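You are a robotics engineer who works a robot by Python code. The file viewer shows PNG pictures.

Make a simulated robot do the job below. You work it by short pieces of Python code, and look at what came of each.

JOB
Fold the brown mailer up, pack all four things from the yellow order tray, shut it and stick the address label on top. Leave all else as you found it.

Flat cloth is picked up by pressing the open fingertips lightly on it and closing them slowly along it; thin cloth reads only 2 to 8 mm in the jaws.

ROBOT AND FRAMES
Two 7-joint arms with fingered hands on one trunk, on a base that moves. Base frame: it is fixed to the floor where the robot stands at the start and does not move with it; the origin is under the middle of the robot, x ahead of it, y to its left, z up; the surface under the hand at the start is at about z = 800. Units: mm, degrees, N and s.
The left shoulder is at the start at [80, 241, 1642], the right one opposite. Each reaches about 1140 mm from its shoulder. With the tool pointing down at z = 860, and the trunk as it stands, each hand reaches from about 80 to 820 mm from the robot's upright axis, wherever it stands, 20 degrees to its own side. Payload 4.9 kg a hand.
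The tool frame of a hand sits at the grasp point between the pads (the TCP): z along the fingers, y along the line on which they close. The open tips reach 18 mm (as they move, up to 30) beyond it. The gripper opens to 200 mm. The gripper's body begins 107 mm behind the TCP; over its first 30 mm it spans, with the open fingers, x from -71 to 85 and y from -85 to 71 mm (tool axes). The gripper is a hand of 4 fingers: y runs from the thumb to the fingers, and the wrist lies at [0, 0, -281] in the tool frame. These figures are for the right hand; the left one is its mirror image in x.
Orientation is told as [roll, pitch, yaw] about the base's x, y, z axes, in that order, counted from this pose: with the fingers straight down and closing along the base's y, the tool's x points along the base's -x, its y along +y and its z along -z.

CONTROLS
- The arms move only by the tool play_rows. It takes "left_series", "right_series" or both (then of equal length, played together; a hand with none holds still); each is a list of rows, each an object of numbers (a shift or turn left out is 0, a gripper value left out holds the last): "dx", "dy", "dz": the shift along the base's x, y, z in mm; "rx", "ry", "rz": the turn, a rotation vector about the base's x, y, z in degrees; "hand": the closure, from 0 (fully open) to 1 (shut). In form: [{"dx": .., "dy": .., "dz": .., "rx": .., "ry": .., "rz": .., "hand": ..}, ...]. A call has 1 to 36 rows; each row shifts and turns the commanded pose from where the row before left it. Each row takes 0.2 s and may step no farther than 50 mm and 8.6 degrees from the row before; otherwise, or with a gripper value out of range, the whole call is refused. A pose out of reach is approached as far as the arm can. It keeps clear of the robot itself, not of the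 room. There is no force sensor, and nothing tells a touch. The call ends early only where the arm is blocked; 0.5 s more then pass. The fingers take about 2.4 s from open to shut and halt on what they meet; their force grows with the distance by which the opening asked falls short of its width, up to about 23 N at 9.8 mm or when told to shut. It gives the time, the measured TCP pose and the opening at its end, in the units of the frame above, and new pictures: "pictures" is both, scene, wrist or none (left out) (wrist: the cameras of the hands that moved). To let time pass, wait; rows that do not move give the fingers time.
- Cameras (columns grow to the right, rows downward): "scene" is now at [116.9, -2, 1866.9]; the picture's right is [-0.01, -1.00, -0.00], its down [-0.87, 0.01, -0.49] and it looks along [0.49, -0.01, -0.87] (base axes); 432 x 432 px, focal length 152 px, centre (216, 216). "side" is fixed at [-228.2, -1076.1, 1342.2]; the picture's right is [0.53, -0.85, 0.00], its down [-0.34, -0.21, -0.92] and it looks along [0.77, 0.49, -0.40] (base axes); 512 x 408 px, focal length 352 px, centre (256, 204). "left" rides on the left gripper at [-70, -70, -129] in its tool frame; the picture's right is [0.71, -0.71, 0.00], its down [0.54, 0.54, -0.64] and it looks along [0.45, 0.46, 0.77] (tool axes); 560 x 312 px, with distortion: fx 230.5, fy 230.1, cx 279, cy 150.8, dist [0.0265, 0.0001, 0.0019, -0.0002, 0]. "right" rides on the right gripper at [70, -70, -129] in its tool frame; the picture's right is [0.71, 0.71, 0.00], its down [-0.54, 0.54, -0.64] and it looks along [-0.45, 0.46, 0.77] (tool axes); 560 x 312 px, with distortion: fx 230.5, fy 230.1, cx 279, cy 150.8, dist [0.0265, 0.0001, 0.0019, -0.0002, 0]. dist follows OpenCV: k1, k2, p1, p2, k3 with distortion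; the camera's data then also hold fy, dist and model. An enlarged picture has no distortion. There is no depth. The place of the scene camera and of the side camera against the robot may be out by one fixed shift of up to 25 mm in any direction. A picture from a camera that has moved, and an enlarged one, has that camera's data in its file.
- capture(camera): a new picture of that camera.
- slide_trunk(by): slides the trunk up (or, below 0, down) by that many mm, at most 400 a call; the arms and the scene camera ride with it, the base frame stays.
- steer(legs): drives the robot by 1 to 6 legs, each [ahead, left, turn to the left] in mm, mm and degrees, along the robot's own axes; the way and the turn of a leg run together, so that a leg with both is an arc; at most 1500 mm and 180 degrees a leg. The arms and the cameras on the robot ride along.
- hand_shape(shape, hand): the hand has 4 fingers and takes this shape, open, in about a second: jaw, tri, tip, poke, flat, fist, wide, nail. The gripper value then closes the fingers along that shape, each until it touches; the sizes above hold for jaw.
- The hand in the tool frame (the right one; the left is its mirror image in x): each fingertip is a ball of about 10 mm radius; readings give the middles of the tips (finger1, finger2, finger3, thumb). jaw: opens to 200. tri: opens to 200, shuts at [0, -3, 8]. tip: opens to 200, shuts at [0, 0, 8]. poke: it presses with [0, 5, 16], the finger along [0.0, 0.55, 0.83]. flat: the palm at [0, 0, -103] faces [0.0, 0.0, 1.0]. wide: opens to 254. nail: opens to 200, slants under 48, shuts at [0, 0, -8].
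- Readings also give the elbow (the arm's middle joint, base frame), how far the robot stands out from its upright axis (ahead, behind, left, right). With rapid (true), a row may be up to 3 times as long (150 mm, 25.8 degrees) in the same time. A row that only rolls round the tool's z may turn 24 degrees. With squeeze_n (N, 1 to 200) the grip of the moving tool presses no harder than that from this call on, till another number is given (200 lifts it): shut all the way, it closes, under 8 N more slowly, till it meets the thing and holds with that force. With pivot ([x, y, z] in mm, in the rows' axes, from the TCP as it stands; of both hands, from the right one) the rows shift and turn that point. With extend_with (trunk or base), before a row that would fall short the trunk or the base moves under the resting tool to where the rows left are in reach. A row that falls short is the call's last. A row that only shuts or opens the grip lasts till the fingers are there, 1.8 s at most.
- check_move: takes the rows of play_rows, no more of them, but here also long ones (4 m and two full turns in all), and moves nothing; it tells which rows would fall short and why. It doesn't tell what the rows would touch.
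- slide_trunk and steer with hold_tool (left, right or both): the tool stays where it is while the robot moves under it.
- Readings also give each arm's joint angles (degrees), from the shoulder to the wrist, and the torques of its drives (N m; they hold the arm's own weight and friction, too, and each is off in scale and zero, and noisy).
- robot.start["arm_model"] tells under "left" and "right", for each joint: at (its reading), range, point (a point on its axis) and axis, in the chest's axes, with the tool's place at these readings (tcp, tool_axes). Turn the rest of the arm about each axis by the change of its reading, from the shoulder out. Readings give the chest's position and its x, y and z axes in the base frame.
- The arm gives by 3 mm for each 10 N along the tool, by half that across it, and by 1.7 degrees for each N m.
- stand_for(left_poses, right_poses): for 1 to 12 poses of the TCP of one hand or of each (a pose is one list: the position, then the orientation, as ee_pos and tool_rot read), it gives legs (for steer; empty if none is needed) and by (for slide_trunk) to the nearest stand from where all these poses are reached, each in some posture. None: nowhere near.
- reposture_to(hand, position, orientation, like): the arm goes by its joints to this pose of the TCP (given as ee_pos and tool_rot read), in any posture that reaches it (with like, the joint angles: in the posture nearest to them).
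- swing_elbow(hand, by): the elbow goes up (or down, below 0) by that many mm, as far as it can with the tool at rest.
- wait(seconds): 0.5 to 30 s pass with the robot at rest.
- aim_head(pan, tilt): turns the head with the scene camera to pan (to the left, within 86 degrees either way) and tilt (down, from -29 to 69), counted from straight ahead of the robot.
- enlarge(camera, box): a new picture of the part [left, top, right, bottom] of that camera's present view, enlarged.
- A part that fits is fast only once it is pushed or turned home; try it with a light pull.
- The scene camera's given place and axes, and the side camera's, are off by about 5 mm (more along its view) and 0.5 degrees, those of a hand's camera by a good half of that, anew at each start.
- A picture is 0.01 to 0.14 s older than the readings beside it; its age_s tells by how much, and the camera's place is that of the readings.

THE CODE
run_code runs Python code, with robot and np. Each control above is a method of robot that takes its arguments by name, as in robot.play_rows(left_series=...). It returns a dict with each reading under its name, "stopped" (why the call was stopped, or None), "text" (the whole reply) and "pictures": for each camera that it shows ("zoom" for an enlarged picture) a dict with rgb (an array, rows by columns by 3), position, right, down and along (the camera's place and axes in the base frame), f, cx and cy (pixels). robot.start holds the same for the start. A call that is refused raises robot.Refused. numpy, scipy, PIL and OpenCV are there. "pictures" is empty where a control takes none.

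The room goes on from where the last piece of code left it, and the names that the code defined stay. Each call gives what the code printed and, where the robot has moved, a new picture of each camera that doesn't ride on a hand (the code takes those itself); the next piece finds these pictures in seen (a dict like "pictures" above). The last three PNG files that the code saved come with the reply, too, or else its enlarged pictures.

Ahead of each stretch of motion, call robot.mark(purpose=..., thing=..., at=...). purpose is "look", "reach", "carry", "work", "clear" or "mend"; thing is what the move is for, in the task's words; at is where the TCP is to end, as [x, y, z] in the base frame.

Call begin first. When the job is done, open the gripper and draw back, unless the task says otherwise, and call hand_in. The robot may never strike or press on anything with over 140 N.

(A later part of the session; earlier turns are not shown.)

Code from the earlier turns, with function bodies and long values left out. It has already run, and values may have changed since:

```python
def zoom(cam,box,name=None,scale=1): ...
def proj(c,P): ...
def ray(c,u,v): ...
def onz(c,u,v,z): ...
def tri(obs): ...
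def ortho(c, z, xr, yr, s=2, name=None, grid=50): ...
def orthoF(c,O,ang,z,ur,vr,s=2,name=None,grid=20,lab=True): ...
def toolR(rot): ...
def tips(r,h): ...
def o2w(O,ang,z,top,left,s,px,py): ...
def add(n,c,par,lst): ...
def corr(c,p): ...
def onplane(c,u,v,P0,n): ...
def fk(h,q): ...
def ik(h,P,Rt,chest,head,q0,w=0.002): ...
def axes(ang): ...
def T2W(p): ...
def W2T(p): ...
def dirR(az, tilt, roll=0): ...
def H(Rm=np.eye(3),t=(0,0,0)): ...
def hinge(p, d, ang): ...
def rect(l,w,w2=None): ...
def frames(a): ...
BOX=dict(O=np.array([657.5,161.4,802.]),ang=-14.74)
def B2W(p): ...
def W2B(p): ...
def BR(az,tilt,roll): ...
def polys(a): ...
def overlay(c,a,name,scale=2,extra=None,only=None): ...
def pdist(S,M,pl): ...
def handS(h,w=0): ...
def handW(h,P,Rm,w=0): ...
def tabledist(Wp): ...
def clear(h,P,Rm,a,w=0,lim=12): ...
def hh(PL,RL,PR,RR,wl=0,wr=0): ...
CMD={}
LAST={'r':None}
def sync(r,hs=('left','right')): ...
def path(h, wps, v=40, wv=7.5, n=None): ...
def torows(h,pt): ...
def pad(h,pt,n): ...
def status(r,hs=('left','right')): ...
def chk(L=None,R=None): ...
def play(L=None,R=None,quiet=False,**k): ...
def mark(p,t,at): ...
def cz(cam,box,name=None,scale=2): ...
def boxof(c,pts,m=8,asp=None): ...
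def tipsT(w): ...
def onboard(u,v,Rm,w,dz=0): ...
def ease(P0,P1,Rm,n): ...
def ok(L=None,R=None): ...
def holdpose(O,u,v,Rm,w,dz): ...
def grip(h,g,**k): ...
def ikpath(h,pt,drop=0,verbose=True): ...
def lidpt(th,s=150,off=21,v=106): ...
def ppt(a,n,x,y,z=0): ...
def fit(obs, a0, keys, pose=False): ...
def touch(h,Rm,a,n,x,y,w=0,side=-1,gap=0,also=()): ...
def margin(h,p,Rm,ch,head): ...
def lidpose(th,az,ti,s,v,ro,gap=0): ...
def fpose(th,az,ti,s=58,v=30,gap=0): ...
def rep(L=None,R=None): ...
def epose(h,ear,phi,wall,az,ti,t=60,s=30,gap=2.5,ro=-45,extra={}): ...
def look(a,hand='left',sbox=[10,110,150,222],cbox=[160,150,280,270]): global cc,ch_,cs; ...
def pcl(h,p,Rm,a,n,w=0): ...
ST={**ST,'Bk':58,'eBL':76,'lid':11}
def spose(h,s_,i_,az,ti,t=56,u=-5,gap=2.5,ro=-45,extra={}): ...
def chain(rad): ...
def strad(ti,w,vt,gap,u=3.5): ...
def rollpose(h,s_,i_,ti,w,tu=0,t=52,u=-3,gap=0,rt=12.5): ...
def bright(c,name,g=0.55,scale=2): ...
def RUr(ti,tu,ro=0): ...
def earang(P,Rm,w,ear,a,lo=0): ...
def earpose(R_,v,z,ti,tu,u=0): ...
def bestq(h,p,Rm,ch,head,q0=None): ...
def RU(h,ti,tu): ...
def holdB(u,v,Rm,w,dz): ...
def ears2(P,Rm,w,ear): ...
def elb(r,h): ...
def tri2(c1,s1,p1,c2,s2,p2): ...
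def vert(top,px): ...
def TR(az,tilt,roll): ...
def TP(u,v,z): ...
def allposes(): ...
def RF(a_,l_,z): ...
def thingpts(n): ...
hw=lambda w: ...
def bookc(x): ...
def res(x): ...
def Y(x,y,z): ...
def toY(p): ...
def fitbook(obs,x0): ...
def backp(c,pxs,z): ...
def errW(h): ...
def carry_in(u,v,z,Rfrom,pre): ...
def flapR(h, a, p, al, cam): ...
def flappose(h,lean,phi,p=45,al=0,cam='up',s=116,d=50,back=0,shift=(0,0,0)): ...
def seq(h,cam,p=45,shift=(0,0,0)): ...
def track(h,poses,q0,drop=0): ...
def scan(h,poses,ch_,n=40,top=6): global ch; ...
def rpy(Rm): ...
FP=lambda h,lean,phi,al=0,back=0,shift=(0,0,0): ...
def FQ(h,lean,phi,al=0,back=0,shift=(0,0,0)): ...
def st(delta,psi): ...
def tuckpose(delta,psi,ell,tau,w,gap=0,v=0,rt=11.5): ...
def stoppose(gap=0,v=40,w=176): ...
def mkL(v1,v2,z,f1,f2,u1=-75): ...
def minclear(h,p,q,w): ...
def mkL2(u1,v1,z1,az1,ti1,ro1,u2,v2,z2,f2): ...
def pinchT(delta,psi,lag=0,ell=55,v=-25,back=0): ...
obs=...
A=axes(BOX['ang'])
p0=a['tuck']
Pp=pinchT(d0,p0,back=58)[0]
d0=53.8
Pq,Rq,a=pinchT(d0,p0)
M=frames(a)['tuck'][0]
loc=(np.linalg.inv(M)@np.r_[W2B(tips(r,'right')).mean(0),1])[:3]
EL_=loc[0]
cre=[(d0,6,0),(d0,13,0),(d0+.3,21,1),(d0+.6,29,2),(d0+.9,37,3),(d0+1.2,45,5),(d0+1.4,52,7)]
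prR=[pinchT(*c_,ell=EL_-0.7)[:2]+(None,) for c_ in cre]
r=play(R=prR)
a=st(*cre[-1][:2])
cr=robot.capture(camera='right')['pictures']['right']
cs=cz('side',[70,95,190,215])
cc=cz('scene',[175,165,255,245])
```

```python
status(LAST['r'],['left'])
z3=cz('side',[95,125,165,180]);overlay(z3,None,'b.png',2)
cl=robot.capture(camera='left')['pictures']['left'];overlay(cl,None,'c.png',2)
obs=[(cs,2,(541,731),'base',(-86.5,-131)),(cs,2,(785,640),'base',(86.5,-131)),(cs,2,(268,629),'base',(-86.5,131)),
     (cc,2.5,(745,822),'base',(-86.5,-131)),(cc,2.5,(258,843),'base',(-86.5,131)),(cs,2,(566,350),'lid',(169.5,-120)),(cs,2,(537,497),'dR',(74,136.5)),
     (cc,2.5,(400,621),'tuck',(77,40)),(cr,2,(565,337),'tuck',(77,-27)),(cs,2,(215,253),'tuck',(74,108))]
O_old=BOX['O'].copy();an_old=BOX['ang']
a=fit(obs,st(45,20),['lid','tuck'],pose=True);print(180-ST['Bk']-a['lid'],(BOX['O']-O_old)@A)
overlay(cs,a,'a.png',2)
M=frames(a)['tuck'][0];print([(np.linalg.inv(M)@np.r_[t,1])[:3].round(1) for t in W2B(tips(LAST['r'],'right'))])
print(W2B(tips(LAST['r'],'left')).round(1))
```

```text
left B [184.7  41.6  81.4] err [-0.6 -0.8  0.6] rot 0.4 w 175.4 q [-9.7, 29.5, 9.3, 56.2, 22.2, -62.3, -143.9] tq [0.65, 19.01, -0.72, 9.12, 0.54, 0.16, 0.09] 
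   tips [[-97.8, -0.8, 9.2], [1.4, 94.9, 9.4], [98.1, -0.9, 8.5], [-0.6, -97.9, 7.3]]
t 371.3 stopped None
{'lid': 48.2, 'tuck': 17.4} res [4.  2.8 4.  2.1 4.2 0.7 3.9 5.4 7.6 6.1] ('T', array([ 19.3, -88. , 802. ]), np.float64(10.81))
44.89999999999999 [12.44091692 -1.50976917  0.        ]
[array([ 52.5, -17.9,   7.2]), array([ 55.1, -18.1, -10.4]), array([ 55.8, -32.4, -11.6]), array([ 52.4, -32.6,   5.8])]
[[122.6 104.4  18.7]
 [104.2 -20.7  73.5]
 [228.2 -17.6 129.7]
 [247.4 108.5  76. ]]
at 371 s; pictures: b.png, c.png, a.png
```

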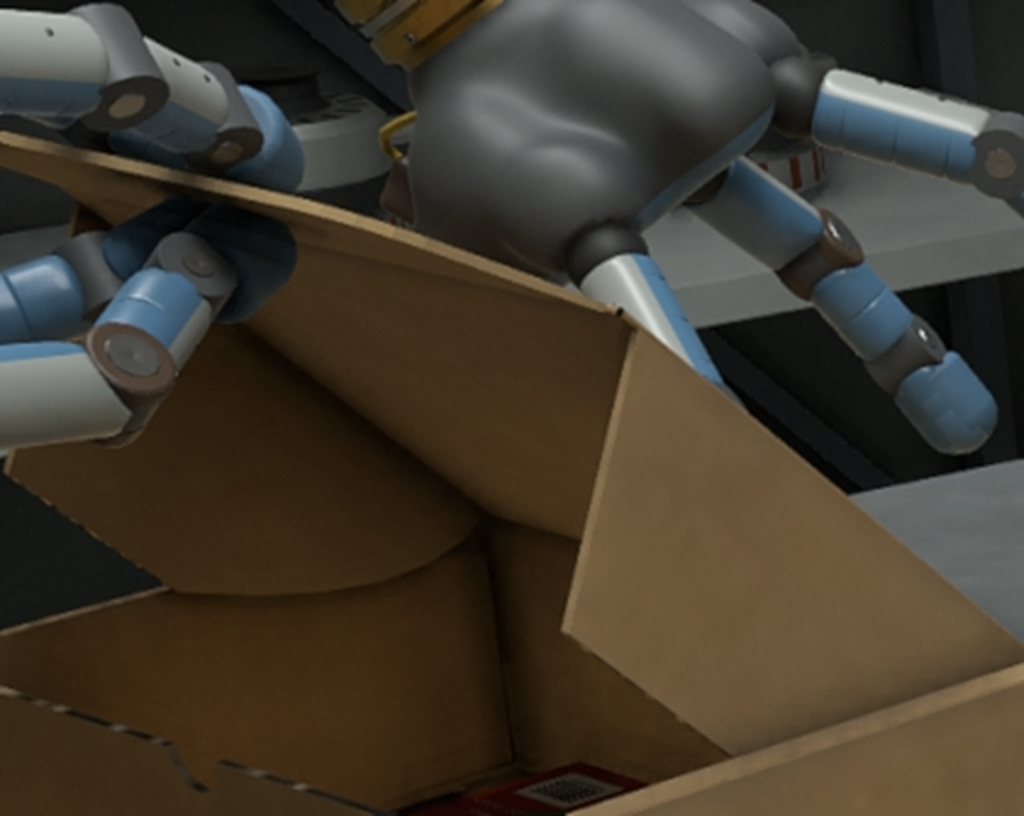

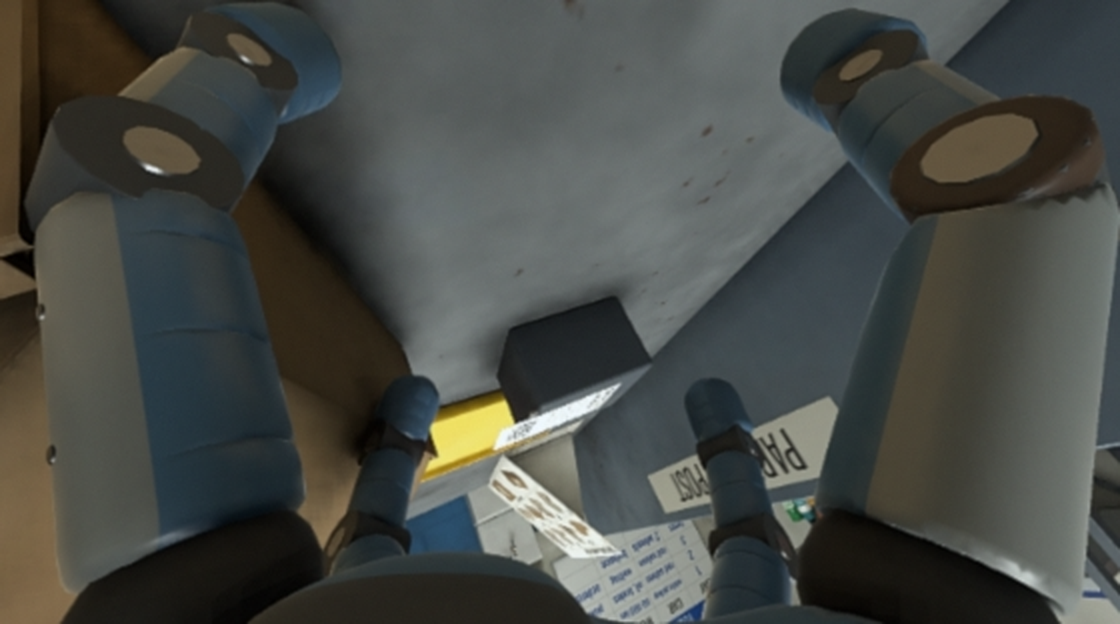

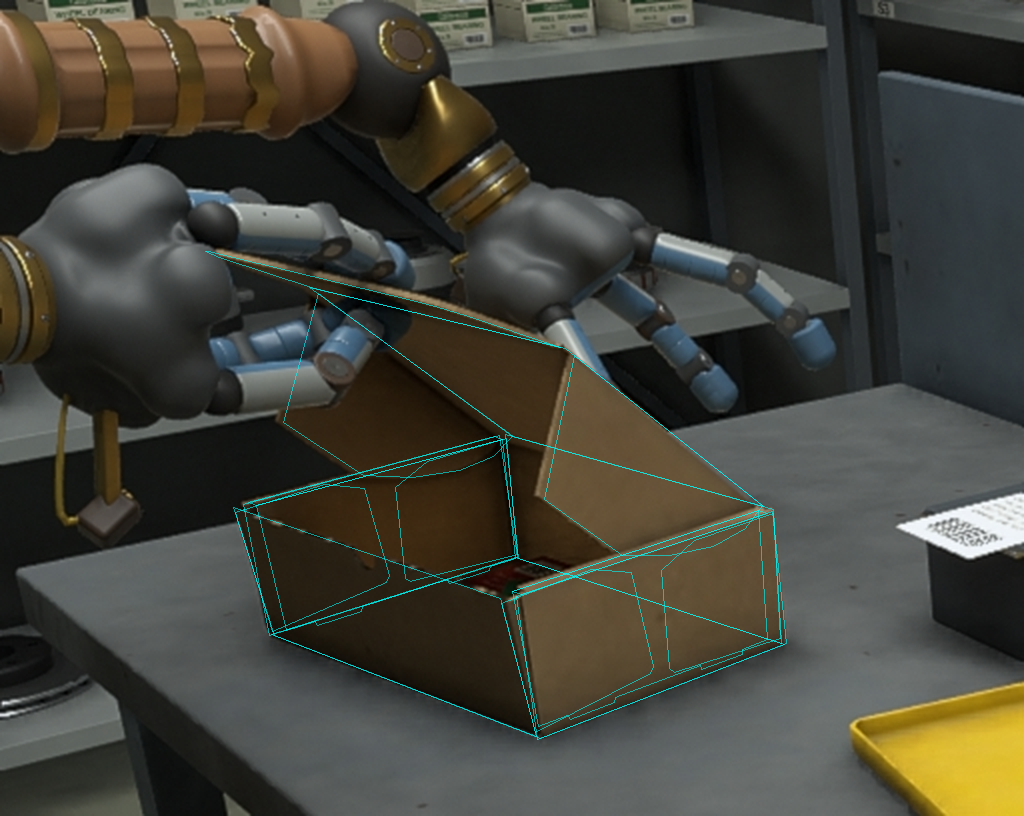

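```python
A=axes(BOX['ang']);ang_keep=BOX['ang']
P0,R0_=CMD['right'];Pm=np.array(LAST['r']['right_ee_pos'])
def pinchU(delta,psi,tilt,du=0,ell=54.5,v=-25):
    P,Rm,a=pinchT(delta,psi,lag=90-delta+psi-tilt,ell=ell,v=v);return P+A@[du,0,0],Rm,a
print(W2B(P0).round(1),W2B(Pm).round(1),W2B(pinchU(45,18,80)[0]).round(1))
cre=[(46.5,26,81,1.5),(48,35,83,0.5),(50,46,87,-.5),(52,58,93,-1.5),(53.5,70,99,-2),(55,81,104,-2.5),(56,91,109,-2.5)]
prR=[pinchU(*c_)[:2]+(None,) for c_ in cre]
for (p,q,g),c_ in zip(prR,cre): print(W2B(p).round(1),clear('right',p,q,st(*c_[:2]),w=6,lim=15))
good=ok(R=prR)
if good:
    r=play(R=prR);status(r,['left'])
    a=st(*cre[-1][:2])
    cr=robot.capture(camera='right')['pictures']['right'];overlay(cr,a,'c.png',2)
    cs=cz('side',[70,95,190,215]);overlay(cs,a,'a.png',2)
    cc=cz('scene',[175,165,255,245]);overlay(cc,a,'b.png',2.5)
```

```text
[-80.8 -25.2 225.6] [-83.4 -25.4 228.7] [-85.3 -25.  227.9]
[-83.1 -25.  225.2] tuck/tip:-3 tuck/fing:4
[-82.9 -25.  221.1] tuck/tip:-2 tuck/fing:6
[-80.8 -25.  215.9] tuck/tip:-2 tuck/fing:8
[-77.  -25.  209.3] tuck/tip:-2 tuck/fing:7
[-72.  -25.  201.4] tuck/tip:-3 tuck/fing:5
[-65.5 -25.  194.9] tuck/tip:-4 tuck/fing:3
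[-58.5 -25.  188.5] tuck/tip:-4 tuck/fing:1
right B [-60.2 -23.1 190.5] err [-1.7  1.9  2. ] rot 1.1 w 5.6 q [-86.9, -6.7, 39.1, 69.8, -127.6, -63.0, 89.1] tq [0.07, 5.1, -0.46, 8.31, 1.1, 1.04, -0.24] 
   tips [[10.9, 0.1, 7.5], [-1.7, 11.6, 7.6], [-11.0, 1.2, 8.0], [0.5, -10.5, 7.6]]
t 373.2 stopped None
left B [174.3  48.3  82.5] err [2.4 0.9 1.7] rot 1.1 w 175.3 q [-9.8, 29.6, 9.3, 56.3, 21.7, -62.2, -142.9] tq [-0.05, 16.57, -1.88, 7.94, 0.7, -0.81, -0.15] 
   tips [[-98.8, 0.4, 7.6], [0.9, 97.3, 8.0], [98.1, -0.9, 8.5], [-0.6, -97.9, 7.3]]
t 373.2 stopped None
at 373 s; pictures: scene, side, c.png, a.png, b.png
```

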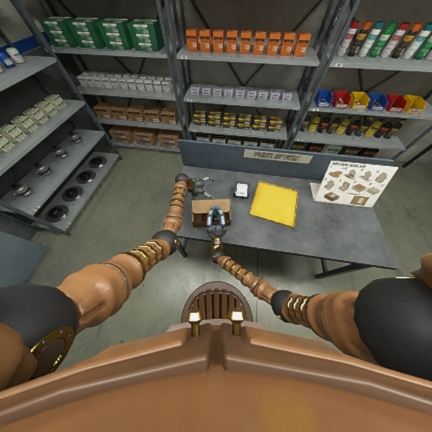

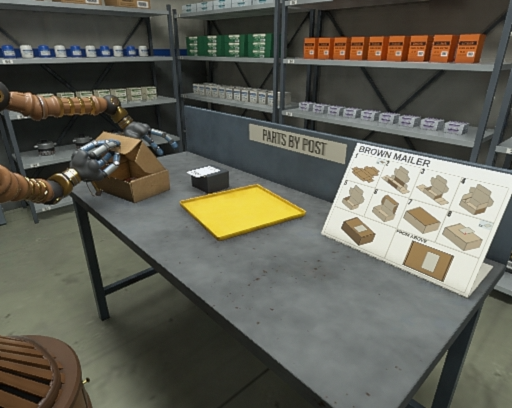

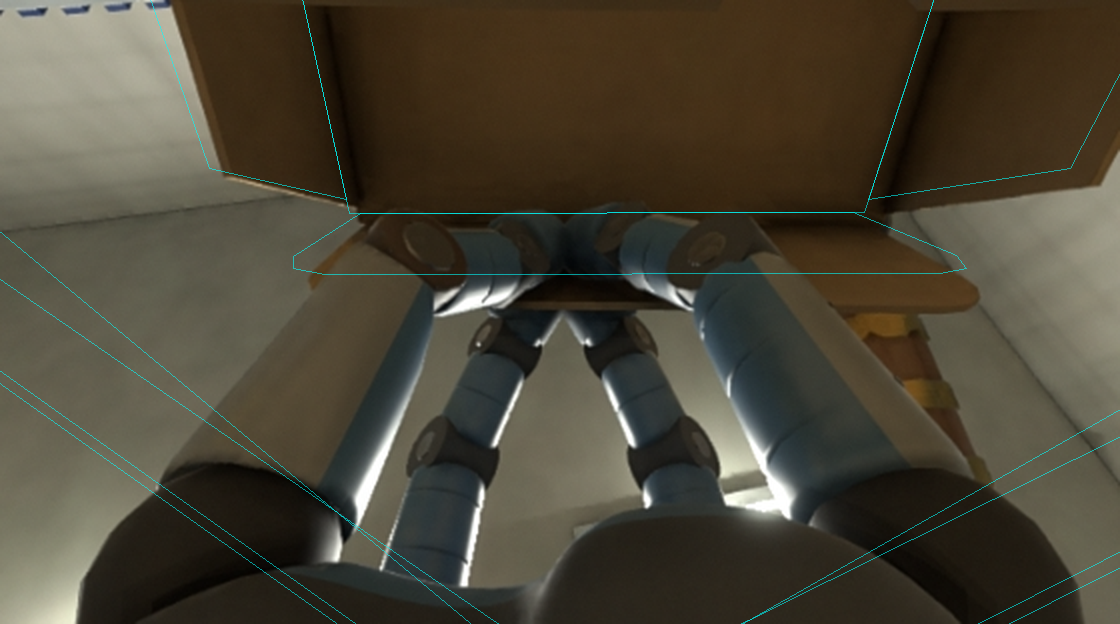

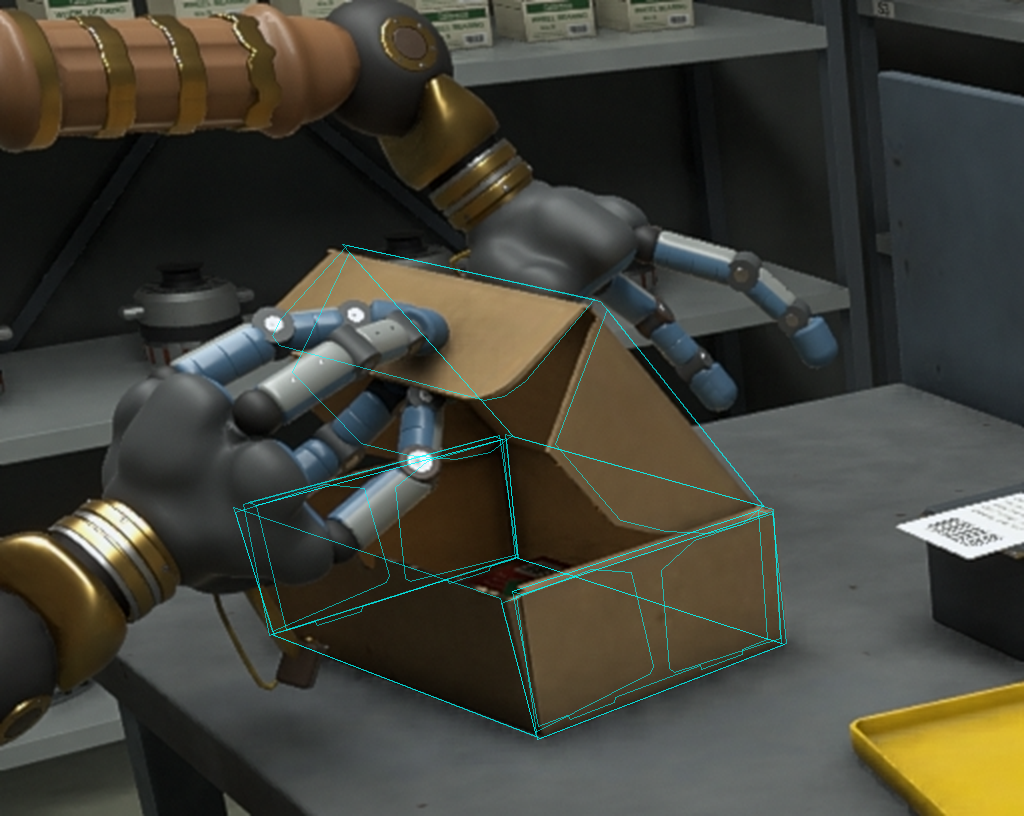

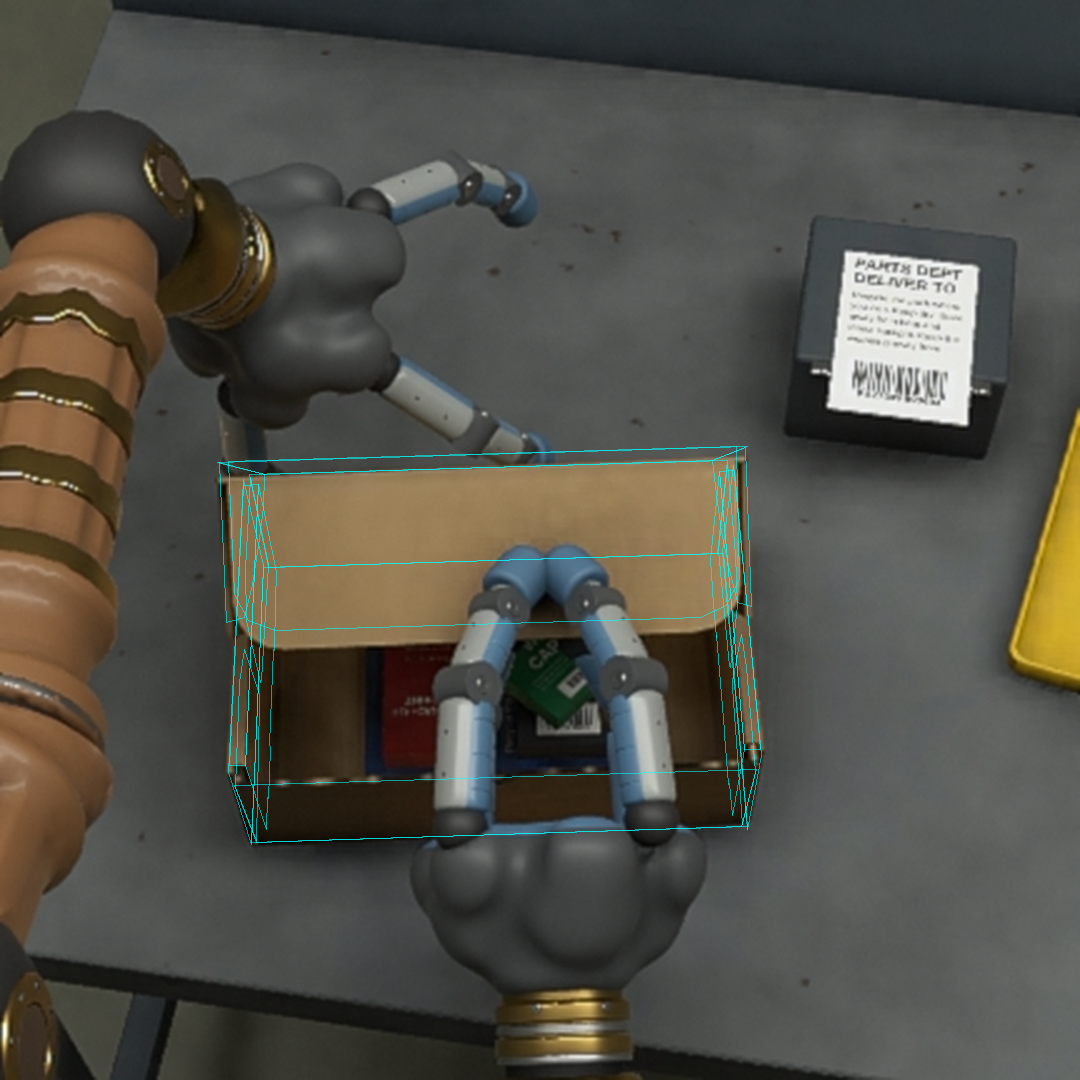

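```python
obs=[(cs,2,(540,736),'base',(-86.5,-131)),(cs,2,(786,643),'base',(86.5,-131)),
     (cc,2.5,(747,826),'base',(-86.5,-131)),(cc,2.5,(254,843),'base',(-86.5,131)),(cs,2,(590,302),'lid',(169.5,-120)),(cs,2,(330,250),'lid',(169.5,120)),(cs,2,(546,451),'dR',(74,136.5)),
     (cc,2.5,(380,645),'tuck',(77,48)),(cs,2,(470,398),'tuck',(77,-97)),(cc,2.5,(220,479),'lid',(169.5,120)),(cc,2.5,(745,459),'lid',(169.5,-120))]
O_old=BOX['O'].copy()
a=fit(obs,st(55,88),['lid','tuck'],pose=True);print(180-ST['Bk']-a['lid'],(BOX['O']-O_old)@A);A=axes(BOX['ang'])
overlay(cs,a,'a.png',2);overlay(cc,a,'b.png',2.5)
M=frames(a)['tuck'][0];print([(np.linalg.inv(M)@np.r_[t,1])[:3].round(1) for t in W2B(tips(LAST['r'],'right'))])
print(W2B(tips(LAST['r'],'left')).round(1),elb(LAST['r'],'right'))
print(clear('right',np.array(LAST['r']['right_ee_pos']),toolR(LAST['r']['right_tool_rot']),a,w=6,lim=50))
```

```text
{'lid': 38.9, 'tuck': 84.0} res [1.2 2.3 0.5 2.5 3.4 1.3 3.  1.5 0.3 1.8 0.3] ('T', array([ 17.9, -87.2, 802. ]), np.float64(11.27))
54.199999999999996 [-1.24035567  1.02357565  0.        ]
[array([ 52.5, -15.9,   8.6]), array([ 49.5, -16.6,  -8.2]), array([ 49.2, -30.5,  -7.5]), array([ 52.4, -30.8,   8.6])]
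[[124.6 103.9  20.7]
 [106.7 -22.6  75.5]
 [233.3 -18.  130.6]
 [251.5 108.3  77. ]] [ 106. -265. 1113.]
F/fing:34 F/palm:45 F/cam:42 lid/tip:38 tuck/tip:-4 tuck/fing:5 table/3:30
at 373 s; pictures: a.png, b.png
```

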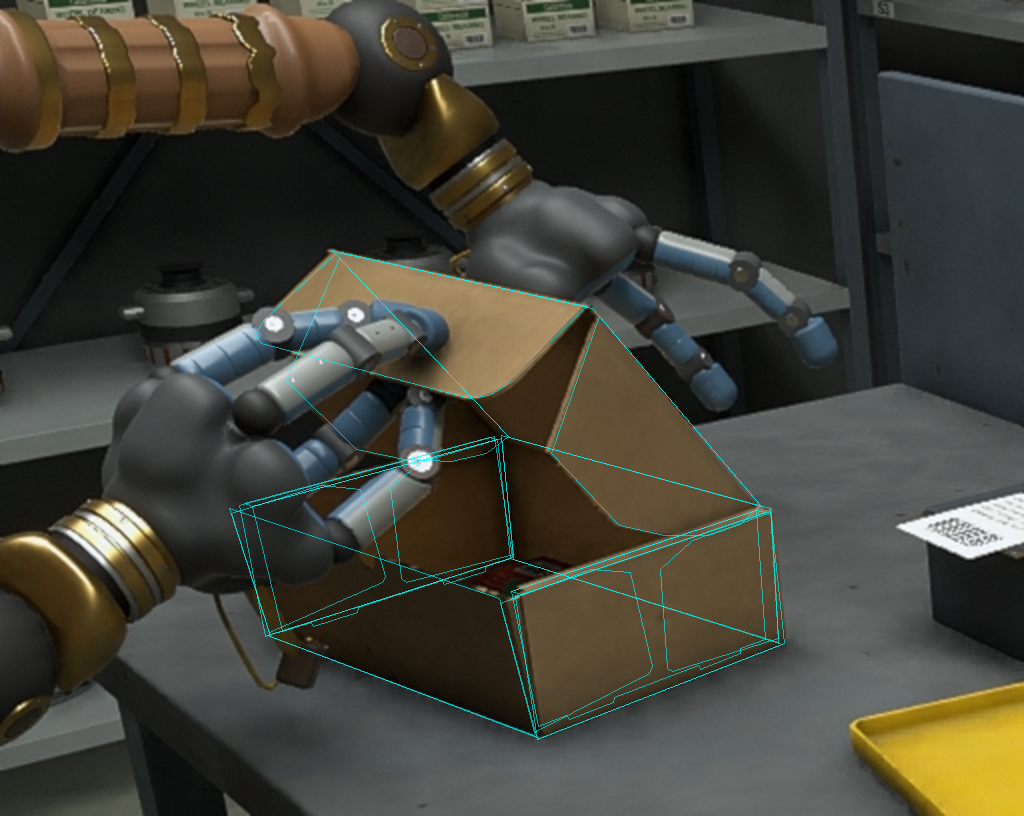

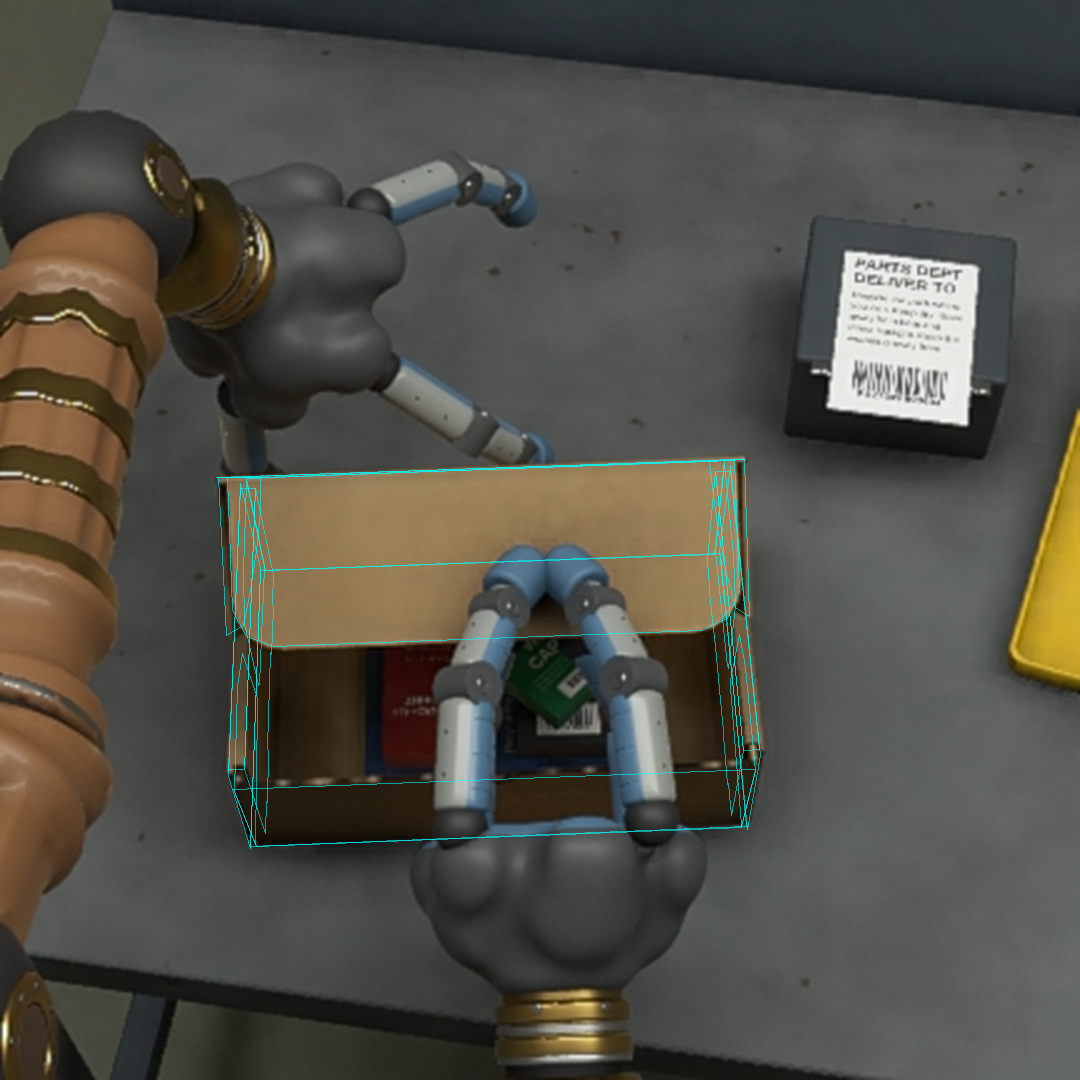

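```python
P0,R0_=CMD['right'];e0=P0-pinchU(54.2,84,109,ell=51,v=-23.5)[0];print(e0.round(1))
cre=[(56,91.5,110.5),(57.5,99,112)]
prR=[(pinchU(*c_,ell=51,v=-23.5)[0]+e0,pinchU(*c_)[1],None) for c_ in cre]
for (p,q,g),c_ in zip(prR,cre): print(W2B(p).round(1),clear('right',p,q,st(*c_[:2]),w=6,lim=30))
P1,R1=prR[-1][:2]
save_=CMD['right'];CMD['right']=[P1,R1]
hv=tuckpose(54,51,60,17,118,gap=16)
out=path('right',[(B2W((-80,-23,200)),BR(0,103,-45),None,14),(B2W((-122,-20,232)),BR(0,78,-45),None,25),(B2W((-100,-10,287)),BR(0,42,-45),hw(118),30),(hv[0]+A@[-8,0,8],BR(0,19,-45),None,30),(hv[0],hv[1],None,12)])
CMD['right']=save_
w_=60
for p,q,g in out:
    if g: w_=118
    print(W2B(p).round(),clear('right',p,q,st(55,51),w=w_,lim=22),round(hh(*CMD['left'],p,q,176,w_)))
traj=[(54,51,61,17),(47,56,62,18),(42,64,62,19),(39,75,61,20),(37,87,59,21),(34,97,57,22),(29,99,56,22),(24,99,55,22)]
print(rep(R=prR+out+[tuckpose(*t_,118)[:2]+(None,) for t_ in traj]))
```

```text
[ 2.4 -2.2 -2.9]
[-50.3 -25.6 187.1] F/fing:28 tuck/tip:-6 tuck/fing:6 table/3:26
[-43.2 -25.6 185.2] F/fing:21 F/palm:25 F/cam:21 tuck/tip:-7 tuck/fing:4 table/3:21
[-56. -25. 189.] tuck/tip:-7 tuck/fing:-7 99
[-69. -24. 195.] tuck/tip:-12 tuck/fing:-2 114
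[-82. -23. 201.] tuck/tip:-7 tuck/fing:10 129
[-98. -22. 209.] tuck/tip:4 150
[-113.  -21.  219.] tuck/tip:18 171
[-122.  -20.  230.]  183
[-121.  -19.  242.]  166
[-118.  -17.  257.]  158
[-114.  -14.  272.]  148
[-107.  -12.  283.]  139
[-100.  -10.  287.]  129
[-81.  -7. 286.]  111
[-53.  -2. 284.] tuck/tip:19 87
[-31.  -0. 281.] tuck/tip:20 69
[-23.   0. 273.] tuck/tip:15 60
every row is in reach
at 373 s; pictures: scene, side
```

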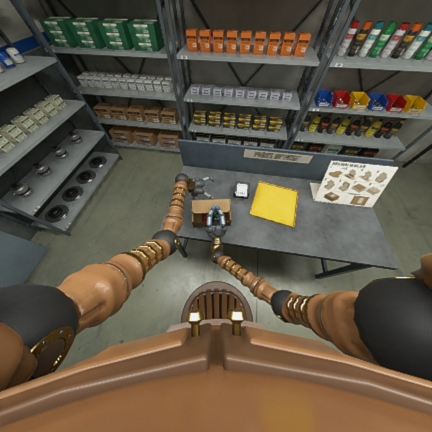

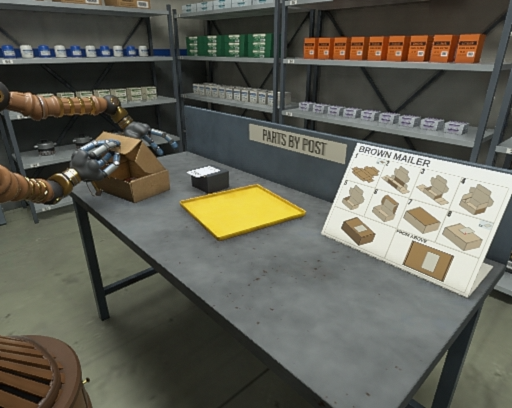

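```python
mark('work','tuck flap of the brown mailer',P1)
r=play(R=prR);status(r,['left'])
z3=cz('side',[70,95,190,215]);overlay(z3,st(57.5,99),'b.png',2)
out=path('right',[(B2W((-58,-24,198)),BR(0,107,-45),None,10),(B2W((-84,-23,212)),BR(0,99,-45),None,14),(B2W((-122,-20,238)),BR(0,76,-45),None,25),(B2W((-100,-10,289)),BR(0,42,-45),hw(118),30),(hv[0]+A@[-8,0,8],BR(0,19,-45),None,30),(hv[0],hv[1],None,12)])
print(ok(R=out))
mark('reach','tuck flap of the brown mailer',hv[0])
r=play(R=[(P1,R1,hw(60))]+out,squeeze_n=200)
a=st(54,51)
cr=robot.capture(camera='right')['pictures']['right'];overlay(cr,a,'c.png',2)
cs=cz('side',[70,95,190,215]);overlay(cs,a,'a.png',2)
cc=cz('scene',[175,165,255,245]);status(r,['left'])
```

```text
right B [-46.6 -25.  190.9] err [-3.5  0.6  5.7] rot 1.4 w 4.8 q [-85.4, -2.2, 44.5, 63.5, -138.6, -63.6, 96.7] tq [0.67, 5.46, -1.22, 5.21, 1.78, 2.46, -0.17] 
   tips [[11.9, 0.1, 7.3], [-2.8, 12.6, 8.0], [-13.1, 2.0, 7.9], [-0.4, -12.0, 7.5]]
t 374.1 stopped None
left B [176.2  46.1  83. ] err [2.7 1.1 2.2] rot 1.2 w 175.9 q [-9.8, 29.7, 9.4, 56.2, 21.6, -62.1, -142.8] tq [-0.73, 16.2, -2.33, 7.58, 0.86, -1.08, -0.2] 
   tips [[-98.8, 0.4, 7.6], [-0.1, 96.9, 9.0], [98.1, -0.9, 8.5], [-0.6, -97.9, 7.3]]
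t 374.1 stopped None
True
right B [-21.6   0.5 273.1] err [1.1 0.5 0.1] rot 0.2 w 117.6 q [-59.1, 24.1, 39.6, 103.9, -21.2, -104.7, -35.2] tq [-1.19, 22.33, -6.46, 11.91, 0.37, 0.54, -0.14] 
   tips [[68.1, -0.3, 8.0], [-0.3, 68.5, 8.1], [-68.9, -0.6, 7.9], [0.4, -69.9, 8.5]]
t 380.0 stopped None
left B [173.6  44.1  81.5] err [ 0.1 -1.   0.7] rot 0.3 w 175.6 q [-9.8, 29.1, 9.2, 57.2, 21.8, -62.6, -143.5] tq [1.38, 20.12, -0.9, 9.76, 0.99, 0.64, 0.21] 
   tips [[-98.8, 0.4, 7.6], [0.2, 98.4, 8.4], [98.1, -0.9, 8.5], [-0.6, -97.9, 7.3]]
t 380.0 stopped None
at 380 s; pictures: scene, side, b.png, c.png, a.png
```

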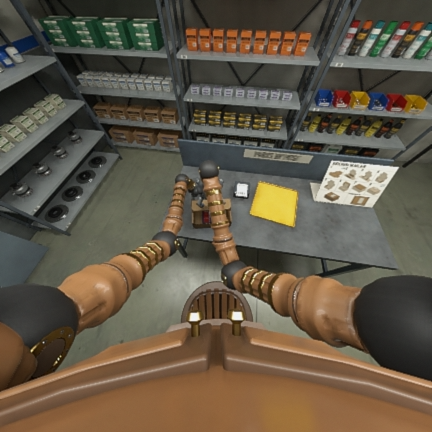

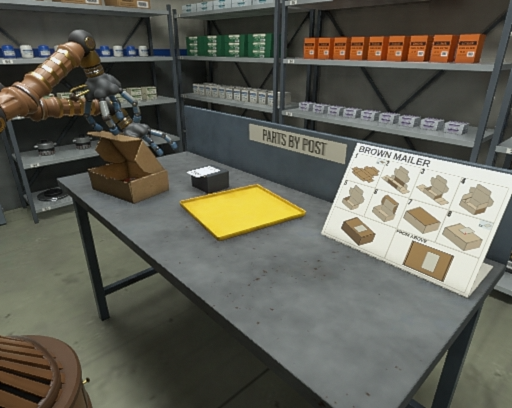

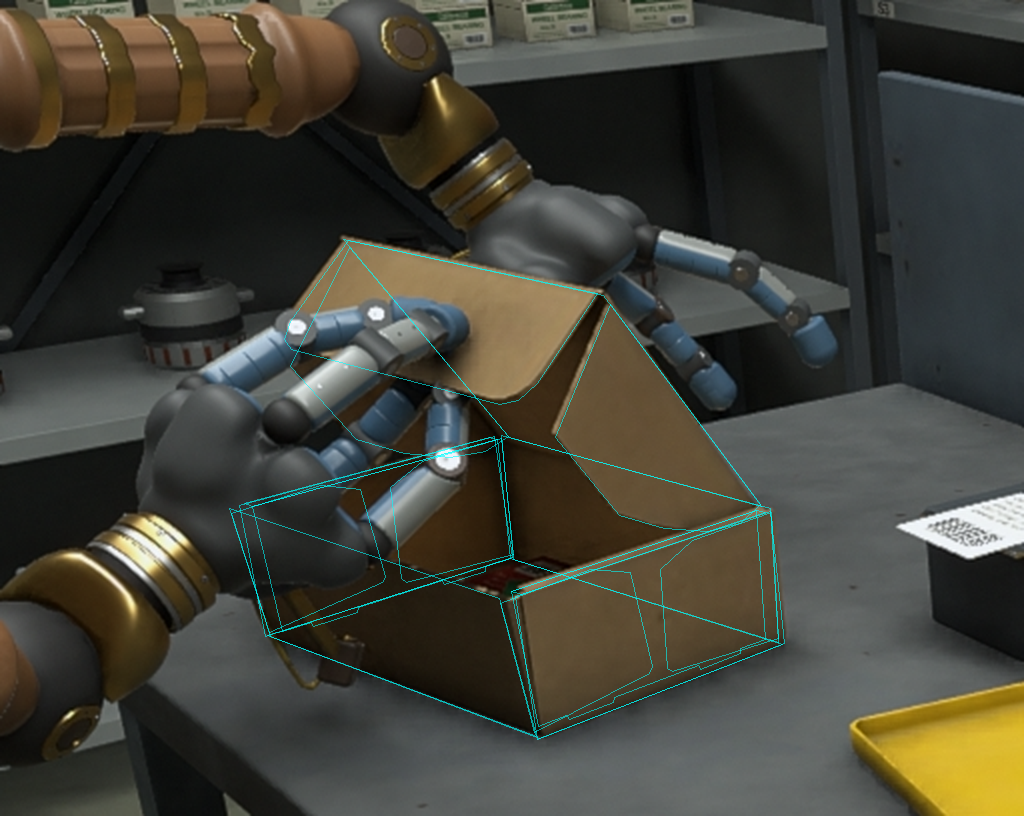

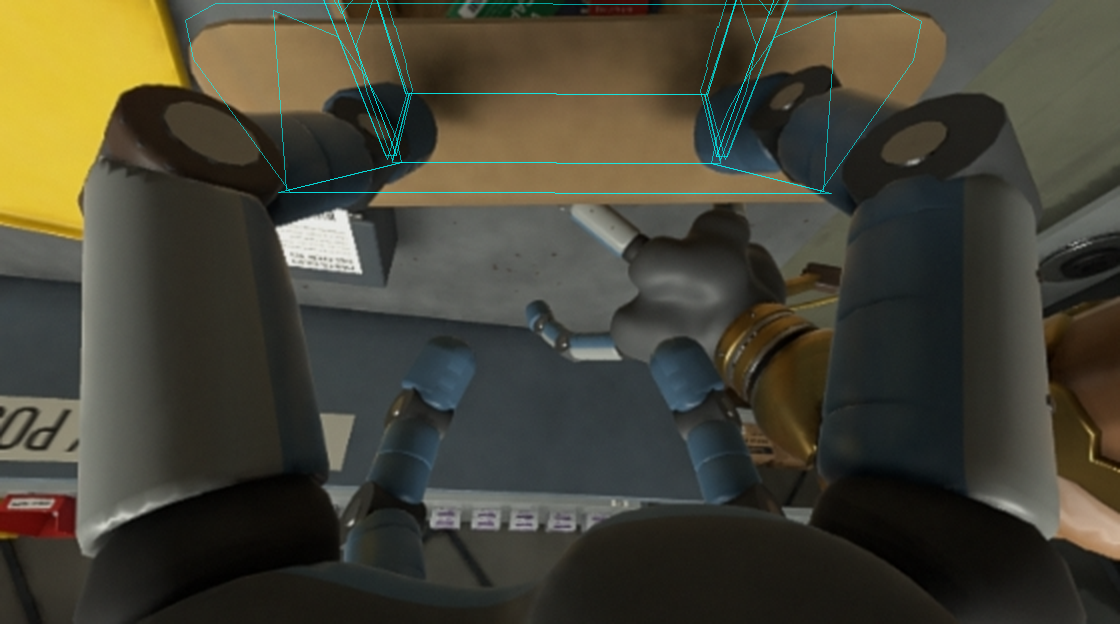

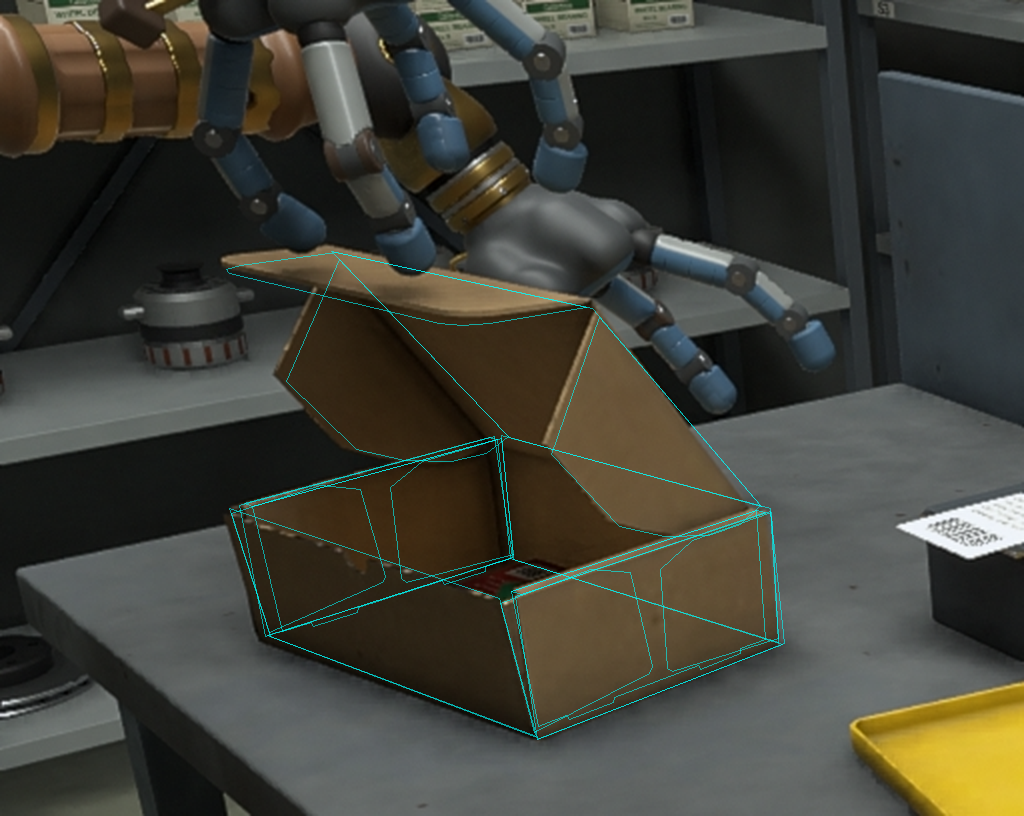

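```python
obs=[(cs,2,(535,738),'base',(-86.5,-131)),(cs,2,(781,644),'base',(86.5,-131)),(cs,2,(261,638),'base',(-86.5,131)),
     (cs,2,(592,299),'lid',(169.5,-120)),(cs,2,(331,246),'lid',(169.5,120)),(cs,2,(546,445),'dR',(74,136.5)),
     (cr,2,(565,17),'tuck',(77,-2)),(cs,2,(224,260),'tuck',(74,108))]
O_old=BOX['O'].copy();an_old=BOX['ang']
a=fit(obs,st(56,52),['lid','tuck'],pose=True);print(180-ST['Bk']-a['lid'],(BOX['O']-O_old)@A)
d0=180-ST['Bk']-a['lid'];p0=a['tuck'];A=axes(BOX['ang'])
traj=[(d0,p0,62,17),(49,56,62,18),(43,63,62,19),(40,75,62,20)]
prR=path('right',[tuckpose(*t_,118,rt=12.5)[:2] for t_ in traj],v=13)
print(len(prR),ok(R=prR))
mark('work','tuck flap of the brown mailer',tuckpose(24,99,55,22,118)[0])
r=play(R=prR);status(r,['left'])
a=st(40,75)
cr=robot.capture(camera='right')['pictures']['right'];overlay(cr,a,'c.png',2)
cs=cz('side',[70,105,190,215]);overlay(cs,a,'a.png',2)
cc=cz('scene',[175,165,255,245]);overlay(cc,a,'b.png',2.5)
```

```text
{'lid': 37.4, 'tuck': 51.8} res [0.6 2.7 1.6 1.4 0.4 0.8 2.8 1.1] ('T', array([ 15.8, -83.9, 802. ]), np.float64(11.43))
55.699999999999996 [-1.42961069  3.64140899  0.        ]
8 True
right B [-52.7  -0.4 192. ] err [ 1.8 -0.4  1.1] rot 0.4 w 117.9 q [-64.1, 13.2, 39.2, 103.6, -15.7, -94.8, -26.4] tq [-1.17, 17.31, -4.57, 12.67, 0.27, 0.83, -0.21] 
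   tips [[70.0, -0.5, 8.9], [-0.3, 68.5, 8.1], [-68.9, -0.6, 7.9], [0.4, -69.9, 8.5]]
t 381.9 stopped None
left B [175.1  39.8  81.2] err [ 0.1 -1.1  0.4] rot 0.2 w 176.1 q [-9.8, 29.2, 9.2, 56.9, 21.8, -62.5, -143.7] tq [1.7, 21.12, -0.05, 10.56, 0.94, 0.92, 0.27] 
   tips [[-98.8, 0.4, 7.6], [-0.1, 97.0, 8.9], [98.1, -0.9, 8.5], [-0.6, -97.9, 7.3]]
t 381.9 stopped None
at 382 s; pictures: scene, side, c.png, a.png, b.png
```

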